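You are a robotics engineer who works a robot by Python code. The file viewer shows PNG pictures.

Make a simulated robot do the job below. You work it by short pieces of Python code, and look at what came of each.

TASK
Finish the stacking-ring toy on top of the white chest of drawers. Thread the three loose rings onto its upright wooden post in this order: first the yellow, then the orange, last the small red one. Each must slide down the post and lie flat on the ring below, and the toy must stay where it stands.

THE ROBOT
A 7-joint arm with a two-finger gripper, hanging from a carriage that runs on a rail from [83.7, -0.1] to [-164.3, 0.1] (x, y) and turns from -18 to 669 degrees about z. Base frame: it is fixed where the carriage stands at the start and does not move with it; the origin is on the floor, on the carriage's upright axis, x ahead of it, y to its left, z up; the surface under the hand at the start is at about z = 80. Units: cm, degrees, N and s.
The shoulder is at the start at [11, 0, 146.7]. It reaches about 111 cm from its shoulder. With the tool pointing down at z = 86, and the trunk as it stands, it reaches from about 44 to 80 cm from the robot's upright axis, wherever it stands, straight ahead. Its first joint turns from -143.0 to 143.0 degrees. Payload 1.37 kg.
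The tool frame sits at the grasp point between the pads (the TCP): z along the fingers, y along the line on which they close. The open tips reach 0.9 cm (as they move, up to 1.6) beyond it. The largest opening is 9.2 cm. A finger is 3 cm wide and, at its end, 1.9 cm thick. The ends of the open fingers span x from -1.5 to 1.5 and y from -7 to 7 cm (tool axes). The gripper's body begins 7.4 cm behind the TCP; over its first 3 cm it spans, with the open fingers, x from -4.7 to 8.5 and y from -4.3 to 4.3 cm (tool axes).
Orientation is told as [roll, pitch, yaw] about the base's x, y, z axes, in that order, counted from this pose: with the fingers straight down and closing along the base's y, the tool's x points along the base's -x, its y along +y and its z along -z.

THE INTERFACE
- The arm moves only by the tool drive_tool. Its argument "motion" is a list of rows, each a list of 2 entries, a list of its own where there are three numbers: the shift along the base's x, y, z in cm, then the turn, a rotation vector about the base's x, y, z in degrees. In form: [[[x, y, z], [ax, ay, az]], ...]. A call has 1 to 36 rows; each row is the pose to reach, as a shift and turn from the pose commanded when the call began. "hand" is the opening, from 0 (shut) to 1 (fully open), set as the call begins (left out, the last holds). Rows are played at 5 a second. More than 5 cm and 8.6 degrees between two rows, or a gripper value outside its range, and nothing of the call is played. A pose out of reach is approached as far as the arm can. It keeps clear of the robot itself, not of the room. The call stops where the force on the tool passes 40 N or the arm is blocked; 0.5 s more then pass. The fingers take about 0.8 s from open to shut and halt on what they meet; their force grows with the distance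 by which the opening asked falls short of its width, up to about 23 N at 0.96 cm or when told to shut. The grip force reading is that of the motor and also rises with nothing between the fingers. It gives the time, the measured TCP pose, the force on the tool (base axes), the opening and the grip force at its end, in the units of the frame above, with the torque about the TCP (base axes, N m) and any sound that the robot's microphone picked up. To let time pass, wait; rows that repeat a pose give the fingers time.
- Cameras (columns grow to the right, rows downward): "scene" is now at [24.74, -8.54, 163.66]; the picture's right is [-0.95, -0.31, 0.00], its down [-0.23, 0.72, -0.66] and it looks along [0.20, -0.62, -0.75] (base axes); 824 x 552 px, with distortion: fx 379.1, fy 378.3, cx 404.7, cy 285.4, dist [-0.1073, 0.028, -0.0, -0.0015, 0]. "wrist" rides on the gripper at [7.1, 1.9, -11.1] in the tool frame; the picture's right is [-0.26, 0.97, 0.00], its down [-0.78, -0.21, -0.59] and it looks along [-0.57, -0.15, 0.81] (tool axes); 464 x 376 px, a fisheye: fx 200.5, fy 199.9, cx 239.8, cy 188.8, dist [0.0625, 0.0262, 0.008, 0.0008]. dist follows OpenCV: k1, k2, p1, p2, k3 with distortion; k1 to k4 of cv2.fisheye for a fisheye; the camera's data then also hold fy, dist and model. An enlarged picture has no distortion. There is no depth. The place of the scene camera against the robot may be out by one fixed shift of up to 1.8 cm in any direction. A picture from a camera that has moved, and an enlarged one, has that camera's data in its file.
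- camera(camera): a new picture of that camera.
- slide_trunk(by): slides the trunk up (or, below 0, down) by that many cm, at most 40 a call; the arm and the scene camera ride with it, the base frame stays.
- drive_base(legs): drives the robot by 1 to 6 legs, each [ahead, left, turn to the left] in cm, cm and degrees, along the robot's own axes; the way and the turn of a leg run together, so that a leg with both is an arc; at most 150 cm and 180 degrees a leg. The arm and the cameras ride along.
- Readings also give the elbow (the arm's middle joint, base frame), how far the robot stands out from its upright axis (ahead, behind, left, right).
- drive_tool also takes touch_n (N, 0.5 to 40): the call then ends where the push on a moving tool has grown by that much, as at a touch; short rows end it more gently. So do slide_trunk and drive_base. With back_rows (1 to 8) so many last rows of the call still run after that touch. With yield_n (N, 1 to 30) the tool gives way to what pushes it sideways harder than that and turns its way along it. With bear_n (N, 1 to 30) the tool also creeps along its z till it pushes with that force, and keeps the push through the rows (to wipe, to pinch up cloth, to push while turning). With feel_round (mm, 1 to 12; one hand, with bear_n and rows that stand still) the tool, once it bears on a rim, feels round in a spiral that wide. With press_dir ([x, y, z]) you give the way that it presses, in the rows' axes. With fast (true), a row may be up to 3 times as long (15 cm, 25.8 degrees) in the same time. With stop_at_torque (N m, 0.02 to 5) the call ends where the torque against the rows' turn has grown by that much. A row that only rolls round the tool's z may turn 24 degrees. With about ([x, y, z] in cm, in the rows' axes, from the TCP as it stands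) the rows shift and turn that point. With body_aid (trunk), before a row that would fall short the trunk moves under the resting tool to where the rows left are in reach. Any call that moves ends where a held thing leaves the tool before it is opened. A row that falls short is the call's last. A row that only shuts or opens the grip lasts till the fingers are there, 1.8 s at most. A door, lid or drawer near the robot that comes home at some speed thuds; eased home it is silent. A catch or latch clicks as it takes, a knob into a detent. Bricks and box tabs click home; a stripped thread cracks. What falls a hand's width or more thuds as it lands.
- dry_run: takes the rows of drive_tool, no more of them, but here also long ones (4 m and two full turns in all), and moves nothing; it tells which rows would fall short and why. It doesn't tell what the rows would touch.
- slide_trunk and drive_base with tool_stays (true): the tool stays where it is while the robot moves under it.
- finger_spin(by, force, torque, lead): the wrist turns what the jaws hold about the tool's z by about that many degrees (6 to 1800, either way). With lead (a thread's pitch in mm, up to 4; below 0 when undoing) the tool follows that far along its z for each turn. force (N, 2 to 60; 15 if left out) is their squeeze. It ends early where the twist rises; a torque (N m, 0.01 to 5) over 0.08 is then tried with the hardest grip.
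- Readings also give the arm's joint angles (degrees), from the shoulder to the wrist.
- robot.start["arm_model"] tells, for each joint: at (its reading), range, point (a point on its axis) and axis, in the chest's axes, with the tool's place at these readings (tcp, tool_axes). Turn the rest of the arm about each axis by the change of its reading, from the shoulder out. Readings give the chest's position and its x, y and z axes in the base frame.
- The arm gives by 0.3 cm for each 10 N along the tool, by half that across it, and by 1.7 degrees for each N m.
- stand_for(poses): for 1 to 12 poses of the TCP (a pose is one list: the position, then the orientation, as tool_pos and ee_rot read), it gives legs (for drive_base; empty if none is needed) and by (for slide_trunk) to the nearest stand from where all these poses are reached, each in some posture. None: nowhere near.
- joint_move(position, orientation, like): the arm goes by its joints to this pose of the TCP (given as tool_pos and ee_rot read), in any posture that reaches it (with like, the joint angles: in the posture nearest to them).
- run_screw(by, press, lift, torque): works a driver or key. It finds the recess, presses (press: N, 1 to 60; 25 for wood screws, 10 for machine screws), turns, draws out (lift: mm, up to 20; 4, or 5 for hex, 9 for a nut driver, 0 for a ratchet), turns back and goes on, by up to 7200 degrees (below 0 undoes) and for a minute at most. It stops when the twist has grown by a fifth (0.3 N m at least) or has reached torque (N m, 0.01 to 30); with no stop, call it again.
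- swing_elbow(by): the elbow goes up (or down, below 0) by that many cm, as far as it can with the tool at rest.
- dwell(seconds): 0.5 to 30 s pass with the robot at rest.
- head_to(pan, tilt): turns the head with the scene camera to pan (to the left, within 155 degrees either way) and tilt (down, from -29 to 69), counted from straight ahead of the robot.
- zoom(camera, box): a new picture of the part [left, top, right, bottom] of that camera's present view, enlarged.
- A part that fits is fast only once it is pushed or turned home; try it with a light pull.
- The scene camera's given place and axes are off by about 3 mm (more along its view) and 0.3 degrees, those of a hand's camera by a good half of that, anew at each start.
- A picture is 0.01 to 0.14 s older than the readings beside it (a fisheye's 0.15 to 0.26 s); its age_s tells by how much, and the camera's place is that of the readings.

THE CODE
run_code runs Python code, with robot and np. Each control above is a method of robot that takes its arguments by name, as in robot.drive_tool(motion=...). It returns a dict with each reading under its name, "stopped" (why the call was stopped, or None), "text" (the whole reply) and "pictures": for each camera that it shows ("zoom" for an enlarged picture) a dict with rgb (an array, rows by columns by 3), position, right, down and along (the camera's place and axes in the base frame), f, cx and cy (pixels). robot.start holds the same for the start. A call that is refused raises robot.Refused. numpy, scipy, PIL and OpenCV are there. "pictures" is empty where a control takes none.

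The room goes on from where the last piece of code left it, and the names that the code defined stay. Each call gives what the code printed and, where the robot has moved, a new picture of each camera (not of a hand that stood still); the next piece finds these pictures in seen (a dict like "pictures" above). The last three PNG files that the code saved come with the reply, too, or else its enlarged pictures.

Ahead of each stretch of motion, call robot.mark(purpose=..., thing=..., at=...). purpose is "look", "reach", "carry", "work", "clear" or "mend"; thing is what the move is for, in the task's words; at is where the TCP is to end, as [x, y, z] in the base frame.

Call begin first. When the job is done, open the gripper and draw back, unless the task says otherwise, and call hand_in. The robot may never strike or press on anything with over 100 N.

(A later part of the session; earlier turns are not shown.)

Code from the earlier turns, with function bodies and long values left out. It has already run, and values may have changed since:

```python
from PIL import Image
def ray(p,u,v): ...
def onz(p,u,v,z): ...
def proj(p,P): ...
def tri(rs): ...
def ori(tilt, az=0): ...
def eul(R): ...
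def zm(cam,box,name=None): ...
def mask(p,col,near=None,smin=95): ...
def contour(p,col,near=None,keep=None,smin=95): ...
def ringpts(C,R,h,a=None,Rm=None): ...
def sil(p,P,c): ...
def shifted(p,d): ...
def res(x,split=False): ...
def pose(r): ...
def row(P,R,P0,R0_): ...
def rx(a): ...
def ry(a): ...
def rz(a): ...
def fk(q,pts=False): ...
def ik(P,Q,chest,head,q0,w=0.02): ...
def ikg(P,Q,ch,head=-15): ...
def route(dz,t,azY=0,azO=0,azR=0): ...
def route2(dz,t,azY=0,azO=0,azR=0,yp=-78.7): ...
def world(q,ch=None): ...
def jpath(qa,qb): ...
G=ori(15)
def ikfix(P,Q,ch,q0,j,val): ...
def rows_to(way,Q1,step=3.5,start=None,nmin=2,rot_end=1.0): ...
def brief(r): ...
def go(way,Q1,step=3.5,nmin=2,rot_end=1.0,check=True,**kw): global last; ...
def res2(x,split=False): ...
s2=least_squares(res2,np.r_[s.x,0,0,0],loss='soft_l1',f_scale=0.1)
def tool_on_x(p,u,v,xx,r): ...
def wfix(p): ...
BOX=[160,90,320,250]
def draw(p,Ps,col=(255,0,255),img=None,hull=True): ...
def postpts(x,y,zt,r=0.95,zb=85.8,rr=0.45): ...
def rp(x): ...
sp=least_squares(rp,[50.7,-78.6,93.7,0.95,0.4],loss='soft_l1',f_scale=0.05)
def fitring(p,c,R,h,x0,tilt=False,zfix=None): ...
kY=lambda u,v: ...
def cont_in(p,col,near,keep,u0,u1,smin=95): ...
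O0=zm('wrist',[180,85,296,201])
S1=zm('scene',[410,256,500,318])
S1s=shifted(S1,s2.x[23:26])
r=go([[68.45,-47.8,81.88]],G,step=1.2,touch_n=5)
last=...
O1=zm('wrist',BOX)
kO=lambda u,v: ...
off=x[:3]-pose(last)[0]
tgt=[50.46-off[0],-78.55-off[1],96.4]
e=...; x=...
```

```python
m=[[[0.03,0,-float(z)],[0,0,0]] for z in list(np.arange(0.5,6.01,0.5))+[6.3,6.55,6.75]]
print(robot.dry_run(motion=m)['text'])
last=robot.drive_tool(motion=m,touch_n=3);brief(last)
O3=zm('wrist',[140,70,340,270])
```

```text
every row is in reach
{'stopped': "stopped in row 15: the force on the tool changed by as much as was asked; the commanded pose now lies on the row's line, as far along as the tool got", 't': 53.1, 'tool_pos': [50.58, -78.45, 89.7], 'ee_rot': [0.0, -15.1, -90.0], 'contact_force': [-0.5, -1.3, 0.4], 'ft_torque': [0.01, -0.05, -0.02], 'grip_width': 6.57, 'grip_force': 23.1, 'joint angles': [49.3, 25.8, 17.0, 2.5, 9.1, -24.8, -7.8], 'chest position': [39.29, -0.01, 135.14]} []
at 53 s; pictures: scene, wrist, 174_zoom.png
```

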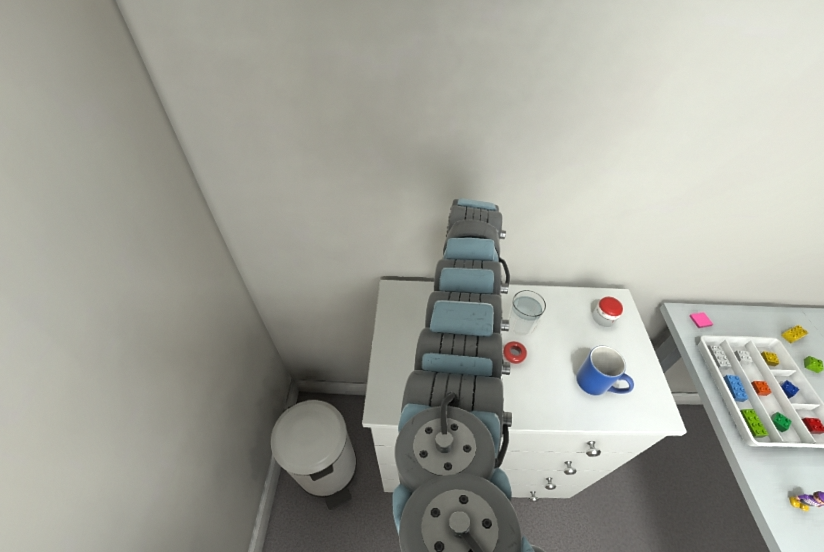

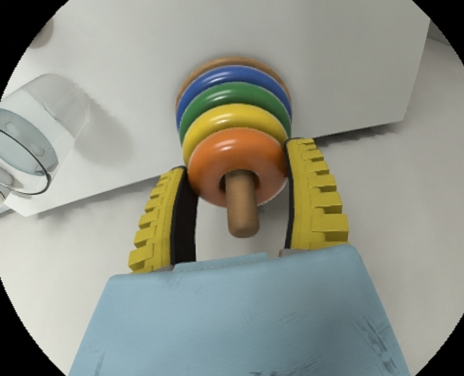

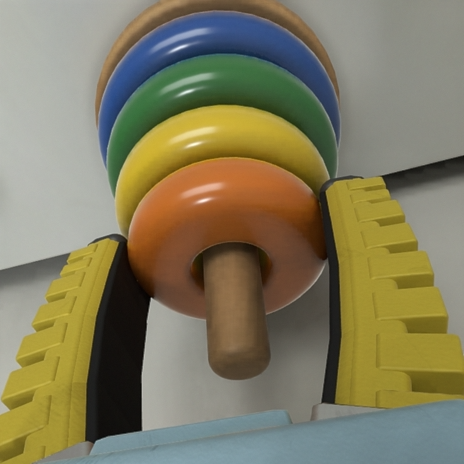

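```python
way=[[50.6,-77.4,92.6],[50.2,-71.5,93.5],[46,-63.5,92.3],[38.8,-60.9,89],[36.75,-61.3,85.3]]
print(robot.dry_run(motion=rows_to(way,G,2.6))['text'])
robot.mark(purpose='clear',thing='orange ring',at=[50.2,-71.5,93.5])
last=robot.drive_tool(motion=[[[0,0,0],[0,0,0]]],hand=0.87);brief(last)
robot.mark(purpose='reach',thing='small red ring',at=[36.75,-61.5,81.9])
if last['grip_width']>7.6: go(way,G,step=2.6)
R_0=zm('wrist',[180,85,296,201]);S2=zm('scene',[410,256,500,318])
print(fitring(wfix(R_0),contour(R_0,'red'),2.82,1.5,s2.x[10:13]),fitring(wfix(R_0),contour(R_0,'red'),2.85,1.15,s2.x[10:13]))
```

```text
every row is in reach
{'stopped': None, 't': 53.6, 'tool_pos': [50.58, -78.45, 89.69], 'ee_rot': [0.0, -15.1, -90.0], 'contact_force': [-0.5, -0.1, 0.1], 'ft_torque': [0.01, 0.02, -0.05], 'grip_width': 8.0, 'grip_force': 0.6, 'joint angles': [49.3, 25.8, 17.0, 2.5, 9.1, -24.8, -7.8], 'chest position': [39.29, -0.01, 135.14]} []
{'stopped': None, 't': 57.5, 'tool_pos': [36.87, -61.37, 85.42], 'ee_rot': [-0.2, -15.2, -90.0], 'contact_force': [0.1, -0.3, -0.6], 'ft_torque': [0.04, -0.01, 0.03], 'grip_width': 8.0, 'grip_force': 1.1, 'joint angles': [62.7, 8.7, 29.5, 21.1, 54.9, -32.7, 6.6], 'chest position': [39.3, -0.06, 135.3]} []
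(array([ 36.68, -61.61,  81.58,   0.  ]), np.float64(1.9466889142592732)) (array([ 36.69, -61.57,  81.7 ,   0.  ]), np.float64(2.757435575478276))
at 57 s; pictures: scene, wrist, 180_zoom.png, 181_zoom.png
```

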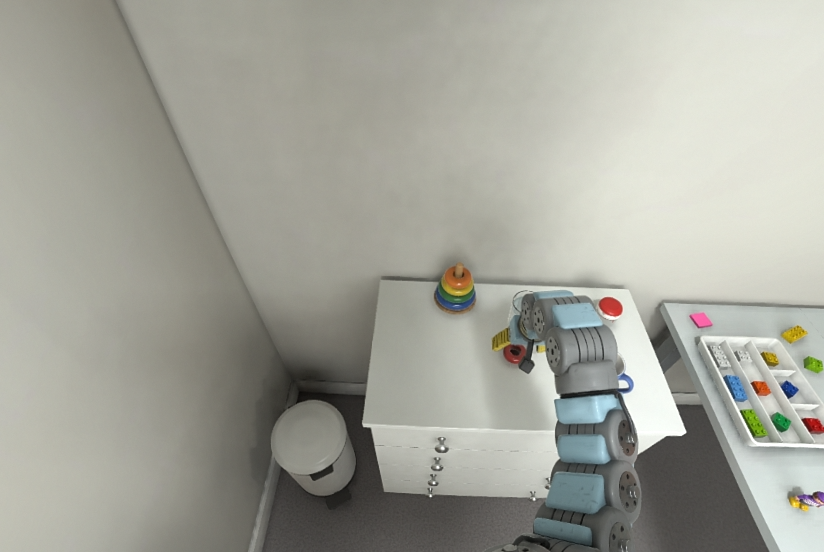

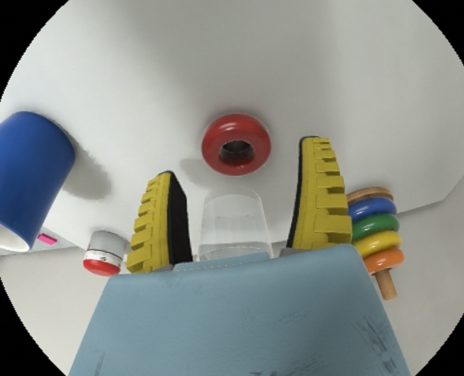

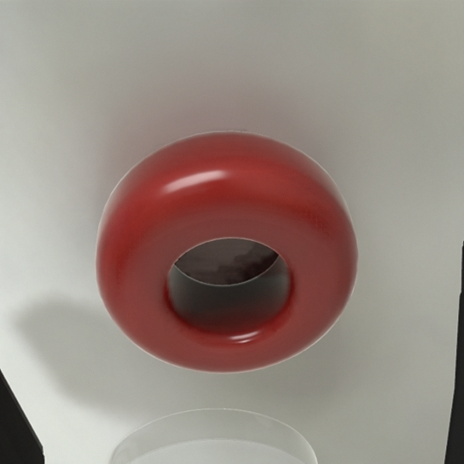

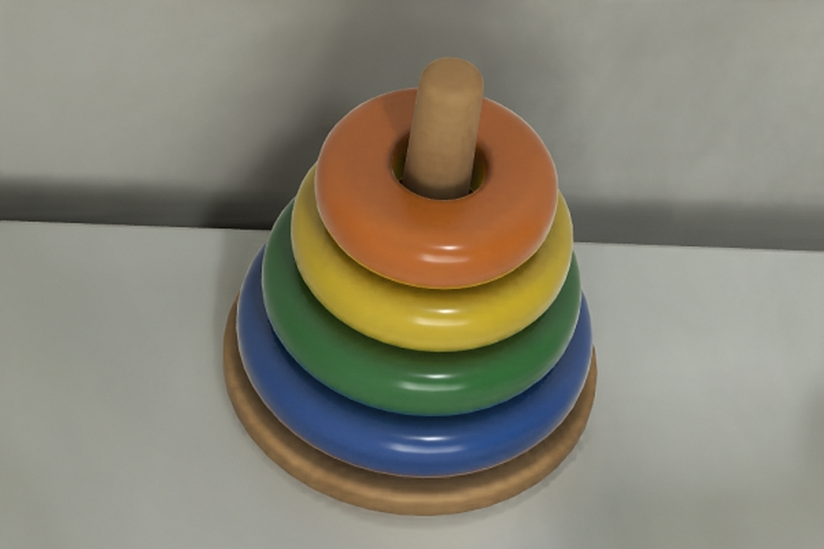

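```python
r=go([[36.8,-61.55,82.0]],G,step=1.2,touch_n=3.5)
if r and r['stopped'] is None:
    last=robot.drive_tool(motion=[[[0,0,0],[0,0,0]]],hand=0.33);brief(last)
R_1=zm('wrist',BOX);rR1=last
```

```text
{'stopped': None, 't': 59.3, 'tool_pos': [36.64, -61.5, 81.86], 'ee_rot': [-0.1, -14.9, -90.2], 'contact_force': [0.3, 0.6, 0.5], 'ft_torque': [0.02, 0.02, -0.02], 'grip_width': 8.0, 'grip_force': 0.8, 'joint angles': [60.1, 8.3, 28.7, 19.5, 52.3, -31.1, 4.1], 'chest position': [39.3, -0.05, 135.3]} []
{'stopped': None, 't': 60.2, 'tool_pos': [36.62, -61.48, 81.81], 'ee_rot': [-0.2, -14.9, -90.2], 'contact_force': [-0.6, 0.8, 1.0], 'ft_torque': [-0.04, 0.01, 0.04], 'grip_width': 5.16, 'grip_force': 23.9, 'joint angles': [60.1, 8.3, 28.7, 19.5, 52.2, -31.0, 4.1], 'chest position': [39.31, -0.05, 135.3]} []
at 60 s; pictures: scene, wrist, 186_zoom.png
```

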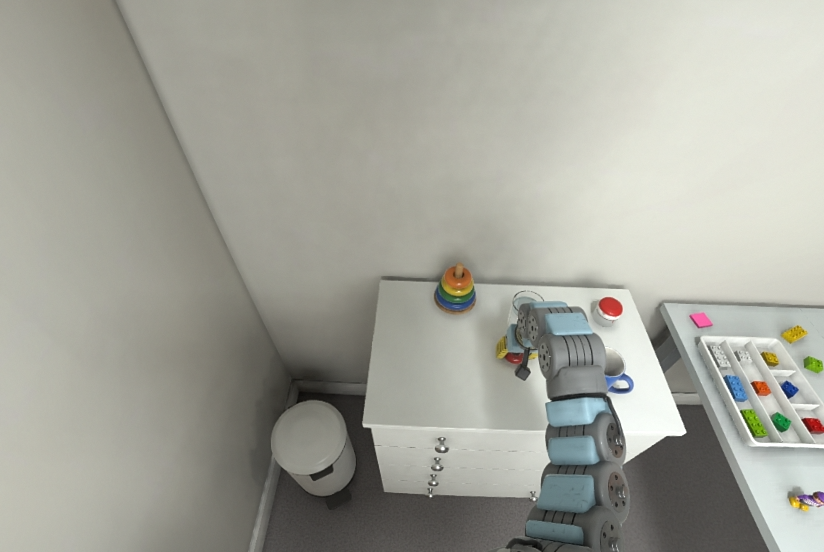

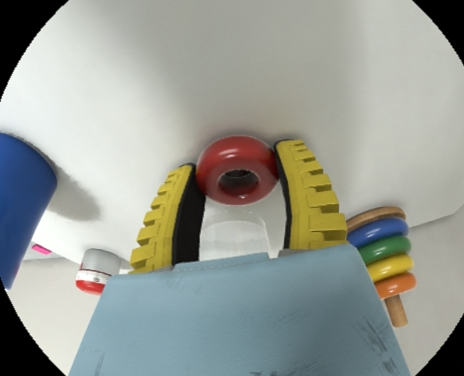

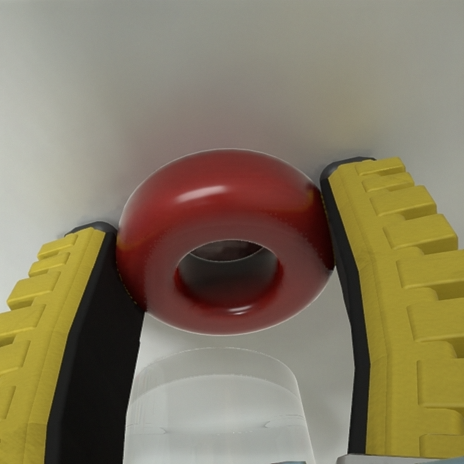

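```python
robot.mark(purpose='carry',thing='small red ring',at=[50.58,-78.45,91.8])
if go([[37.2,-61.0,86],[42,-62.5,92],[48,-71,96.6],[50.58,-78.47,96.3]],G,step=2.6):
    R_2=zm('wrist',BOX);T3=zm('wrist',[178,34,284,140])
    C=pose(last)[0]+[-0.14,-0.05,-0.55]
    Image.fromarray(np.hstack([draw(wfix(R_2),[ringpts(C,2.82,1.3,a=0.9)]),draw(wfix(T3),[postpts(C[0],C[1],93.8,zb=90.1)])])).save('g.png')
```

```text
{'stopped': None, 't': 64.0, 'tool_pos': [50.6, -78.5, 96.35], 'ee_rot': [0.0, -14.8, -90.1], 'contact_force': [-1.1, -0.1, -0.8], 'ft_torque': [0.01, -0.01, 0.0], 'grip_width': 5.16, 'grip_force': 23.9, 'joint angles': [46.8, 25.6, 19.2, 5.8, 10.4, -29.4, -7.4], 'chest position': [39.33, -0.05, 134.99]} []
at 64 s; pictures: scene, wrist, g.png
```

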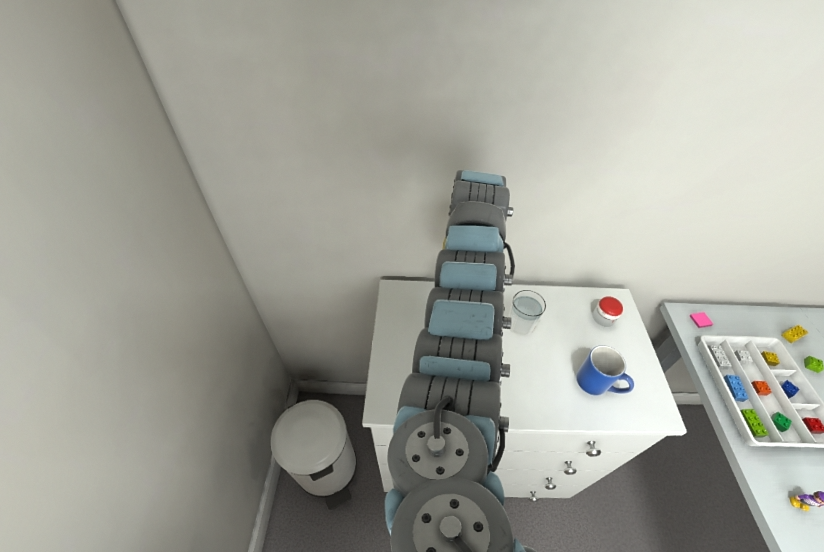

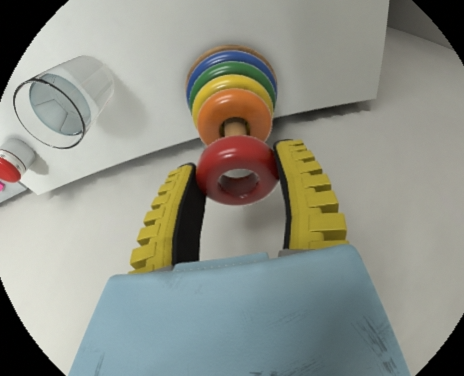

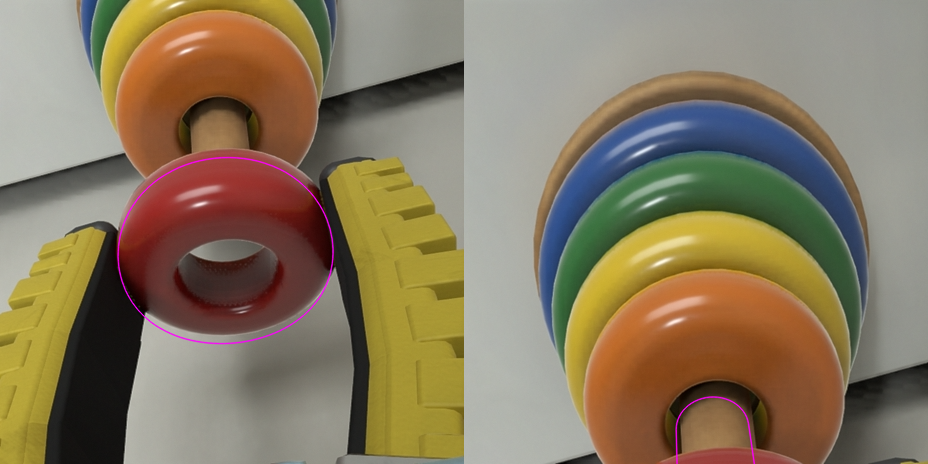

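```python
m=[[[0,-0.05,-float(z)],[0,0,0]] for z in list(np.arange(0.5,4.01,0.5))+[4.3,4.5,4.7]]
last=robot.drive_tool(motion=m,touch_n=3);brief(last)
R_3=zm('wrist',[150,50,330,230])
```

```text
{'stopped': None, 't': 66.5, 'tool_pos': [50.65, -78.56, 91.71], 'ee_rot': [0.0, -14.9, -90.2], 'contact_force': [-0.5, -0.8, 1.5], 'ft_torque': [0.02, 0.03, -0.01], 'grip_width': 5.16, 'grip_force': 24.3, 'joint angles': [48.6, 25.5, 17.6, 3.9, 9.8, -26.5, -7.6], 'chest position': [39.33, -0.07, 134.99]} []
at 67 s; pictures: scene, wrist, 194_zoom.png
```

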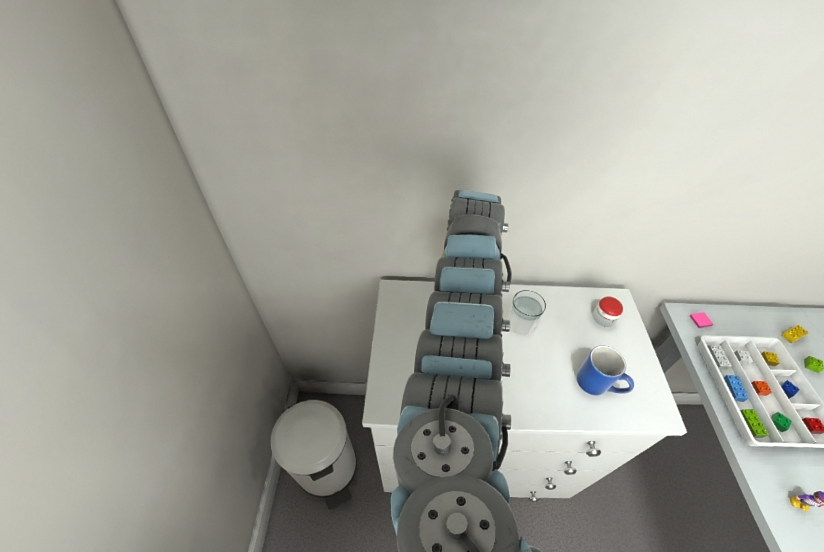

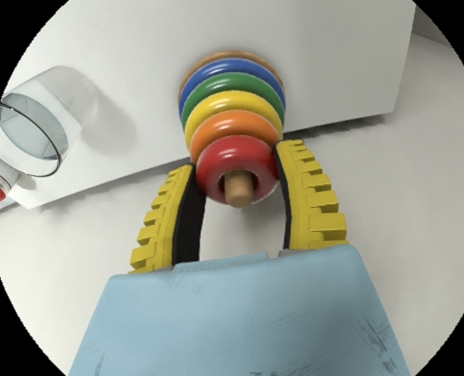

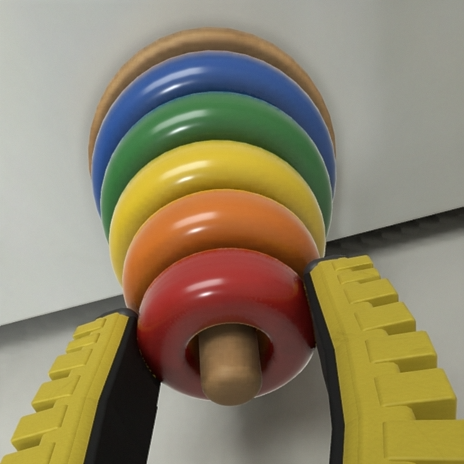

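```python
way=[[50.6,-77.3,95.5],[50.3,-71,97],[50,-61,95]]
print(robot.dry_run(motion=rows_to(way,G,2.6))['text'])
robot.mark(purpose='clear',thing='small red ring',at=way[-1])
last=robot.drive_tool(motion=[[[0,0,0],[0,0,0]]],hand=1.0);brief(last)
if last['grip_width']>8: go(way,G,step=2.6)
S3=zm('scene',[410,256,500,318]);W9=zm('wrist',[170,130,310,270]);S4=zm('scene',[355,240,690,460])
```

```text
every row is in reach
{'stopped': None, 't': 67.3, 'tool_pos': [50.7, -78.55, 91.54], 'ee_rot': [0.3, -14.8, -90.1], 'contact_force': [0.2, 0.5, 0.2], 'ft_torque': [-0.04, -0.01, 0.01], 'grip_width': 9.17, 'grip_force': 0.1, 'joint angles': [48.8, 25.6, 17.6, 3.7, 10.0, -26.4, -7.8], 'chest position': [39.34, -0.05, 134.99]} []
{'stopped': None, 't': 69.9, 'tool_pos': [49.89, -60.94, 95.11], 'ee_rot': [-0.1, -15.3, -90.1], 'contact_force': [0.2, -0.8, 0.1], 'ft_torque': [-0.01, 0.01, 0.03], 'grip_width': 9.17, 'grip_force': 0.0, 'joint angles': [56.2, 10.8, 31.9, 25.4, 62.5, -37.9, 27.7], 'chest position': [39.32, -0.03, 135.01]} []
at 70 s; pictures: scene, wrist, 200_zoom.png, 201_zoom.png, 202_zoom.png
```

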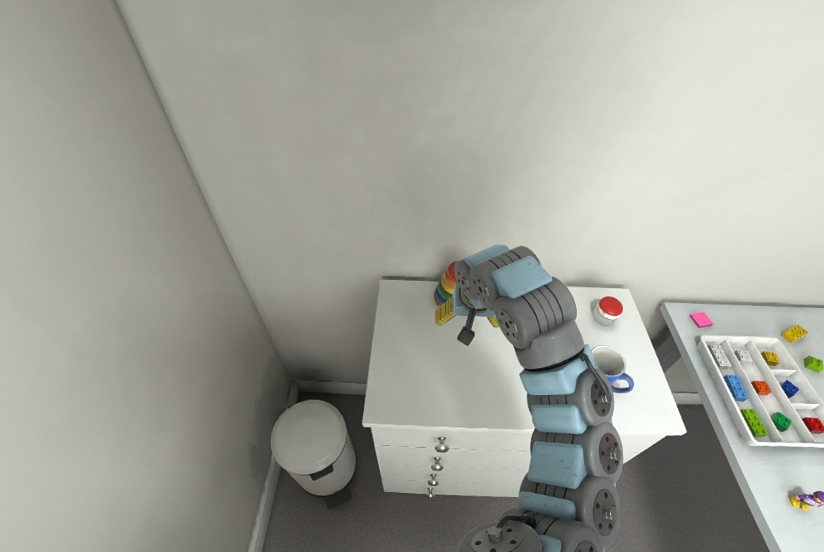

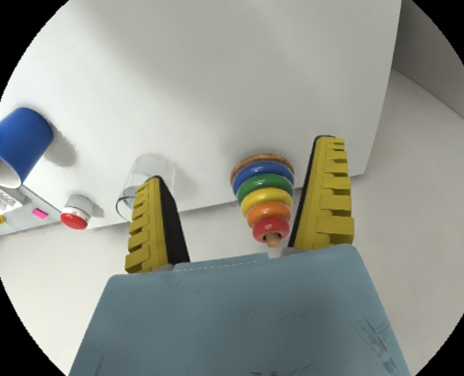

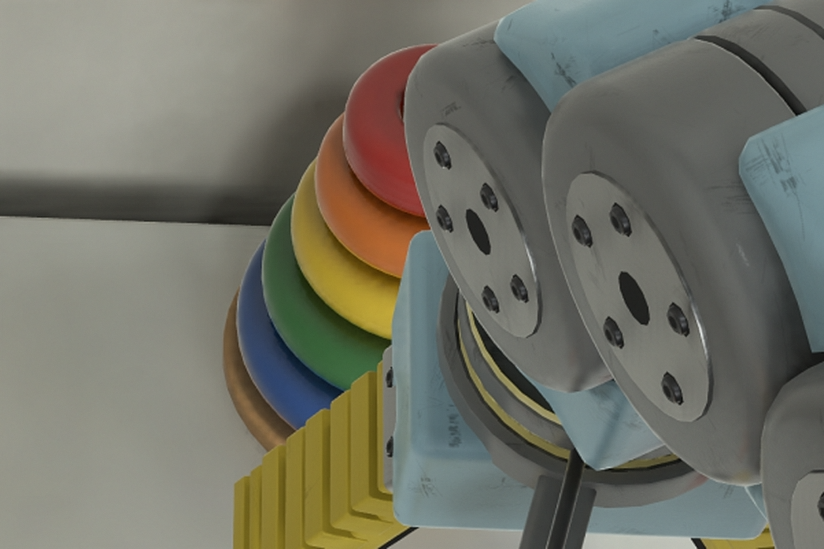

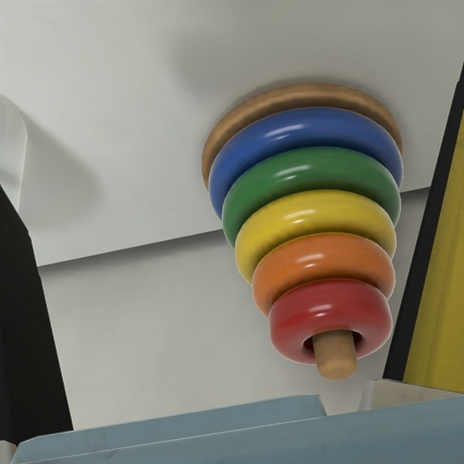

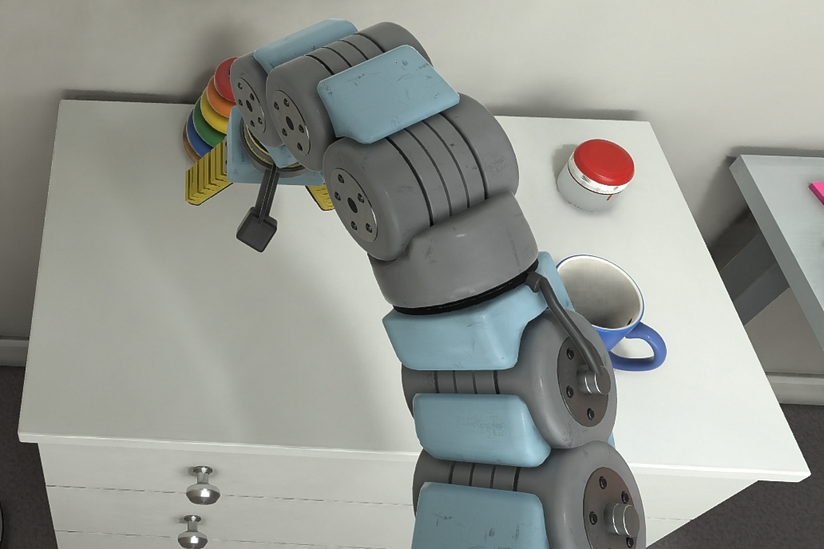

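Request:
hand_in()

```text
Handed in.
```

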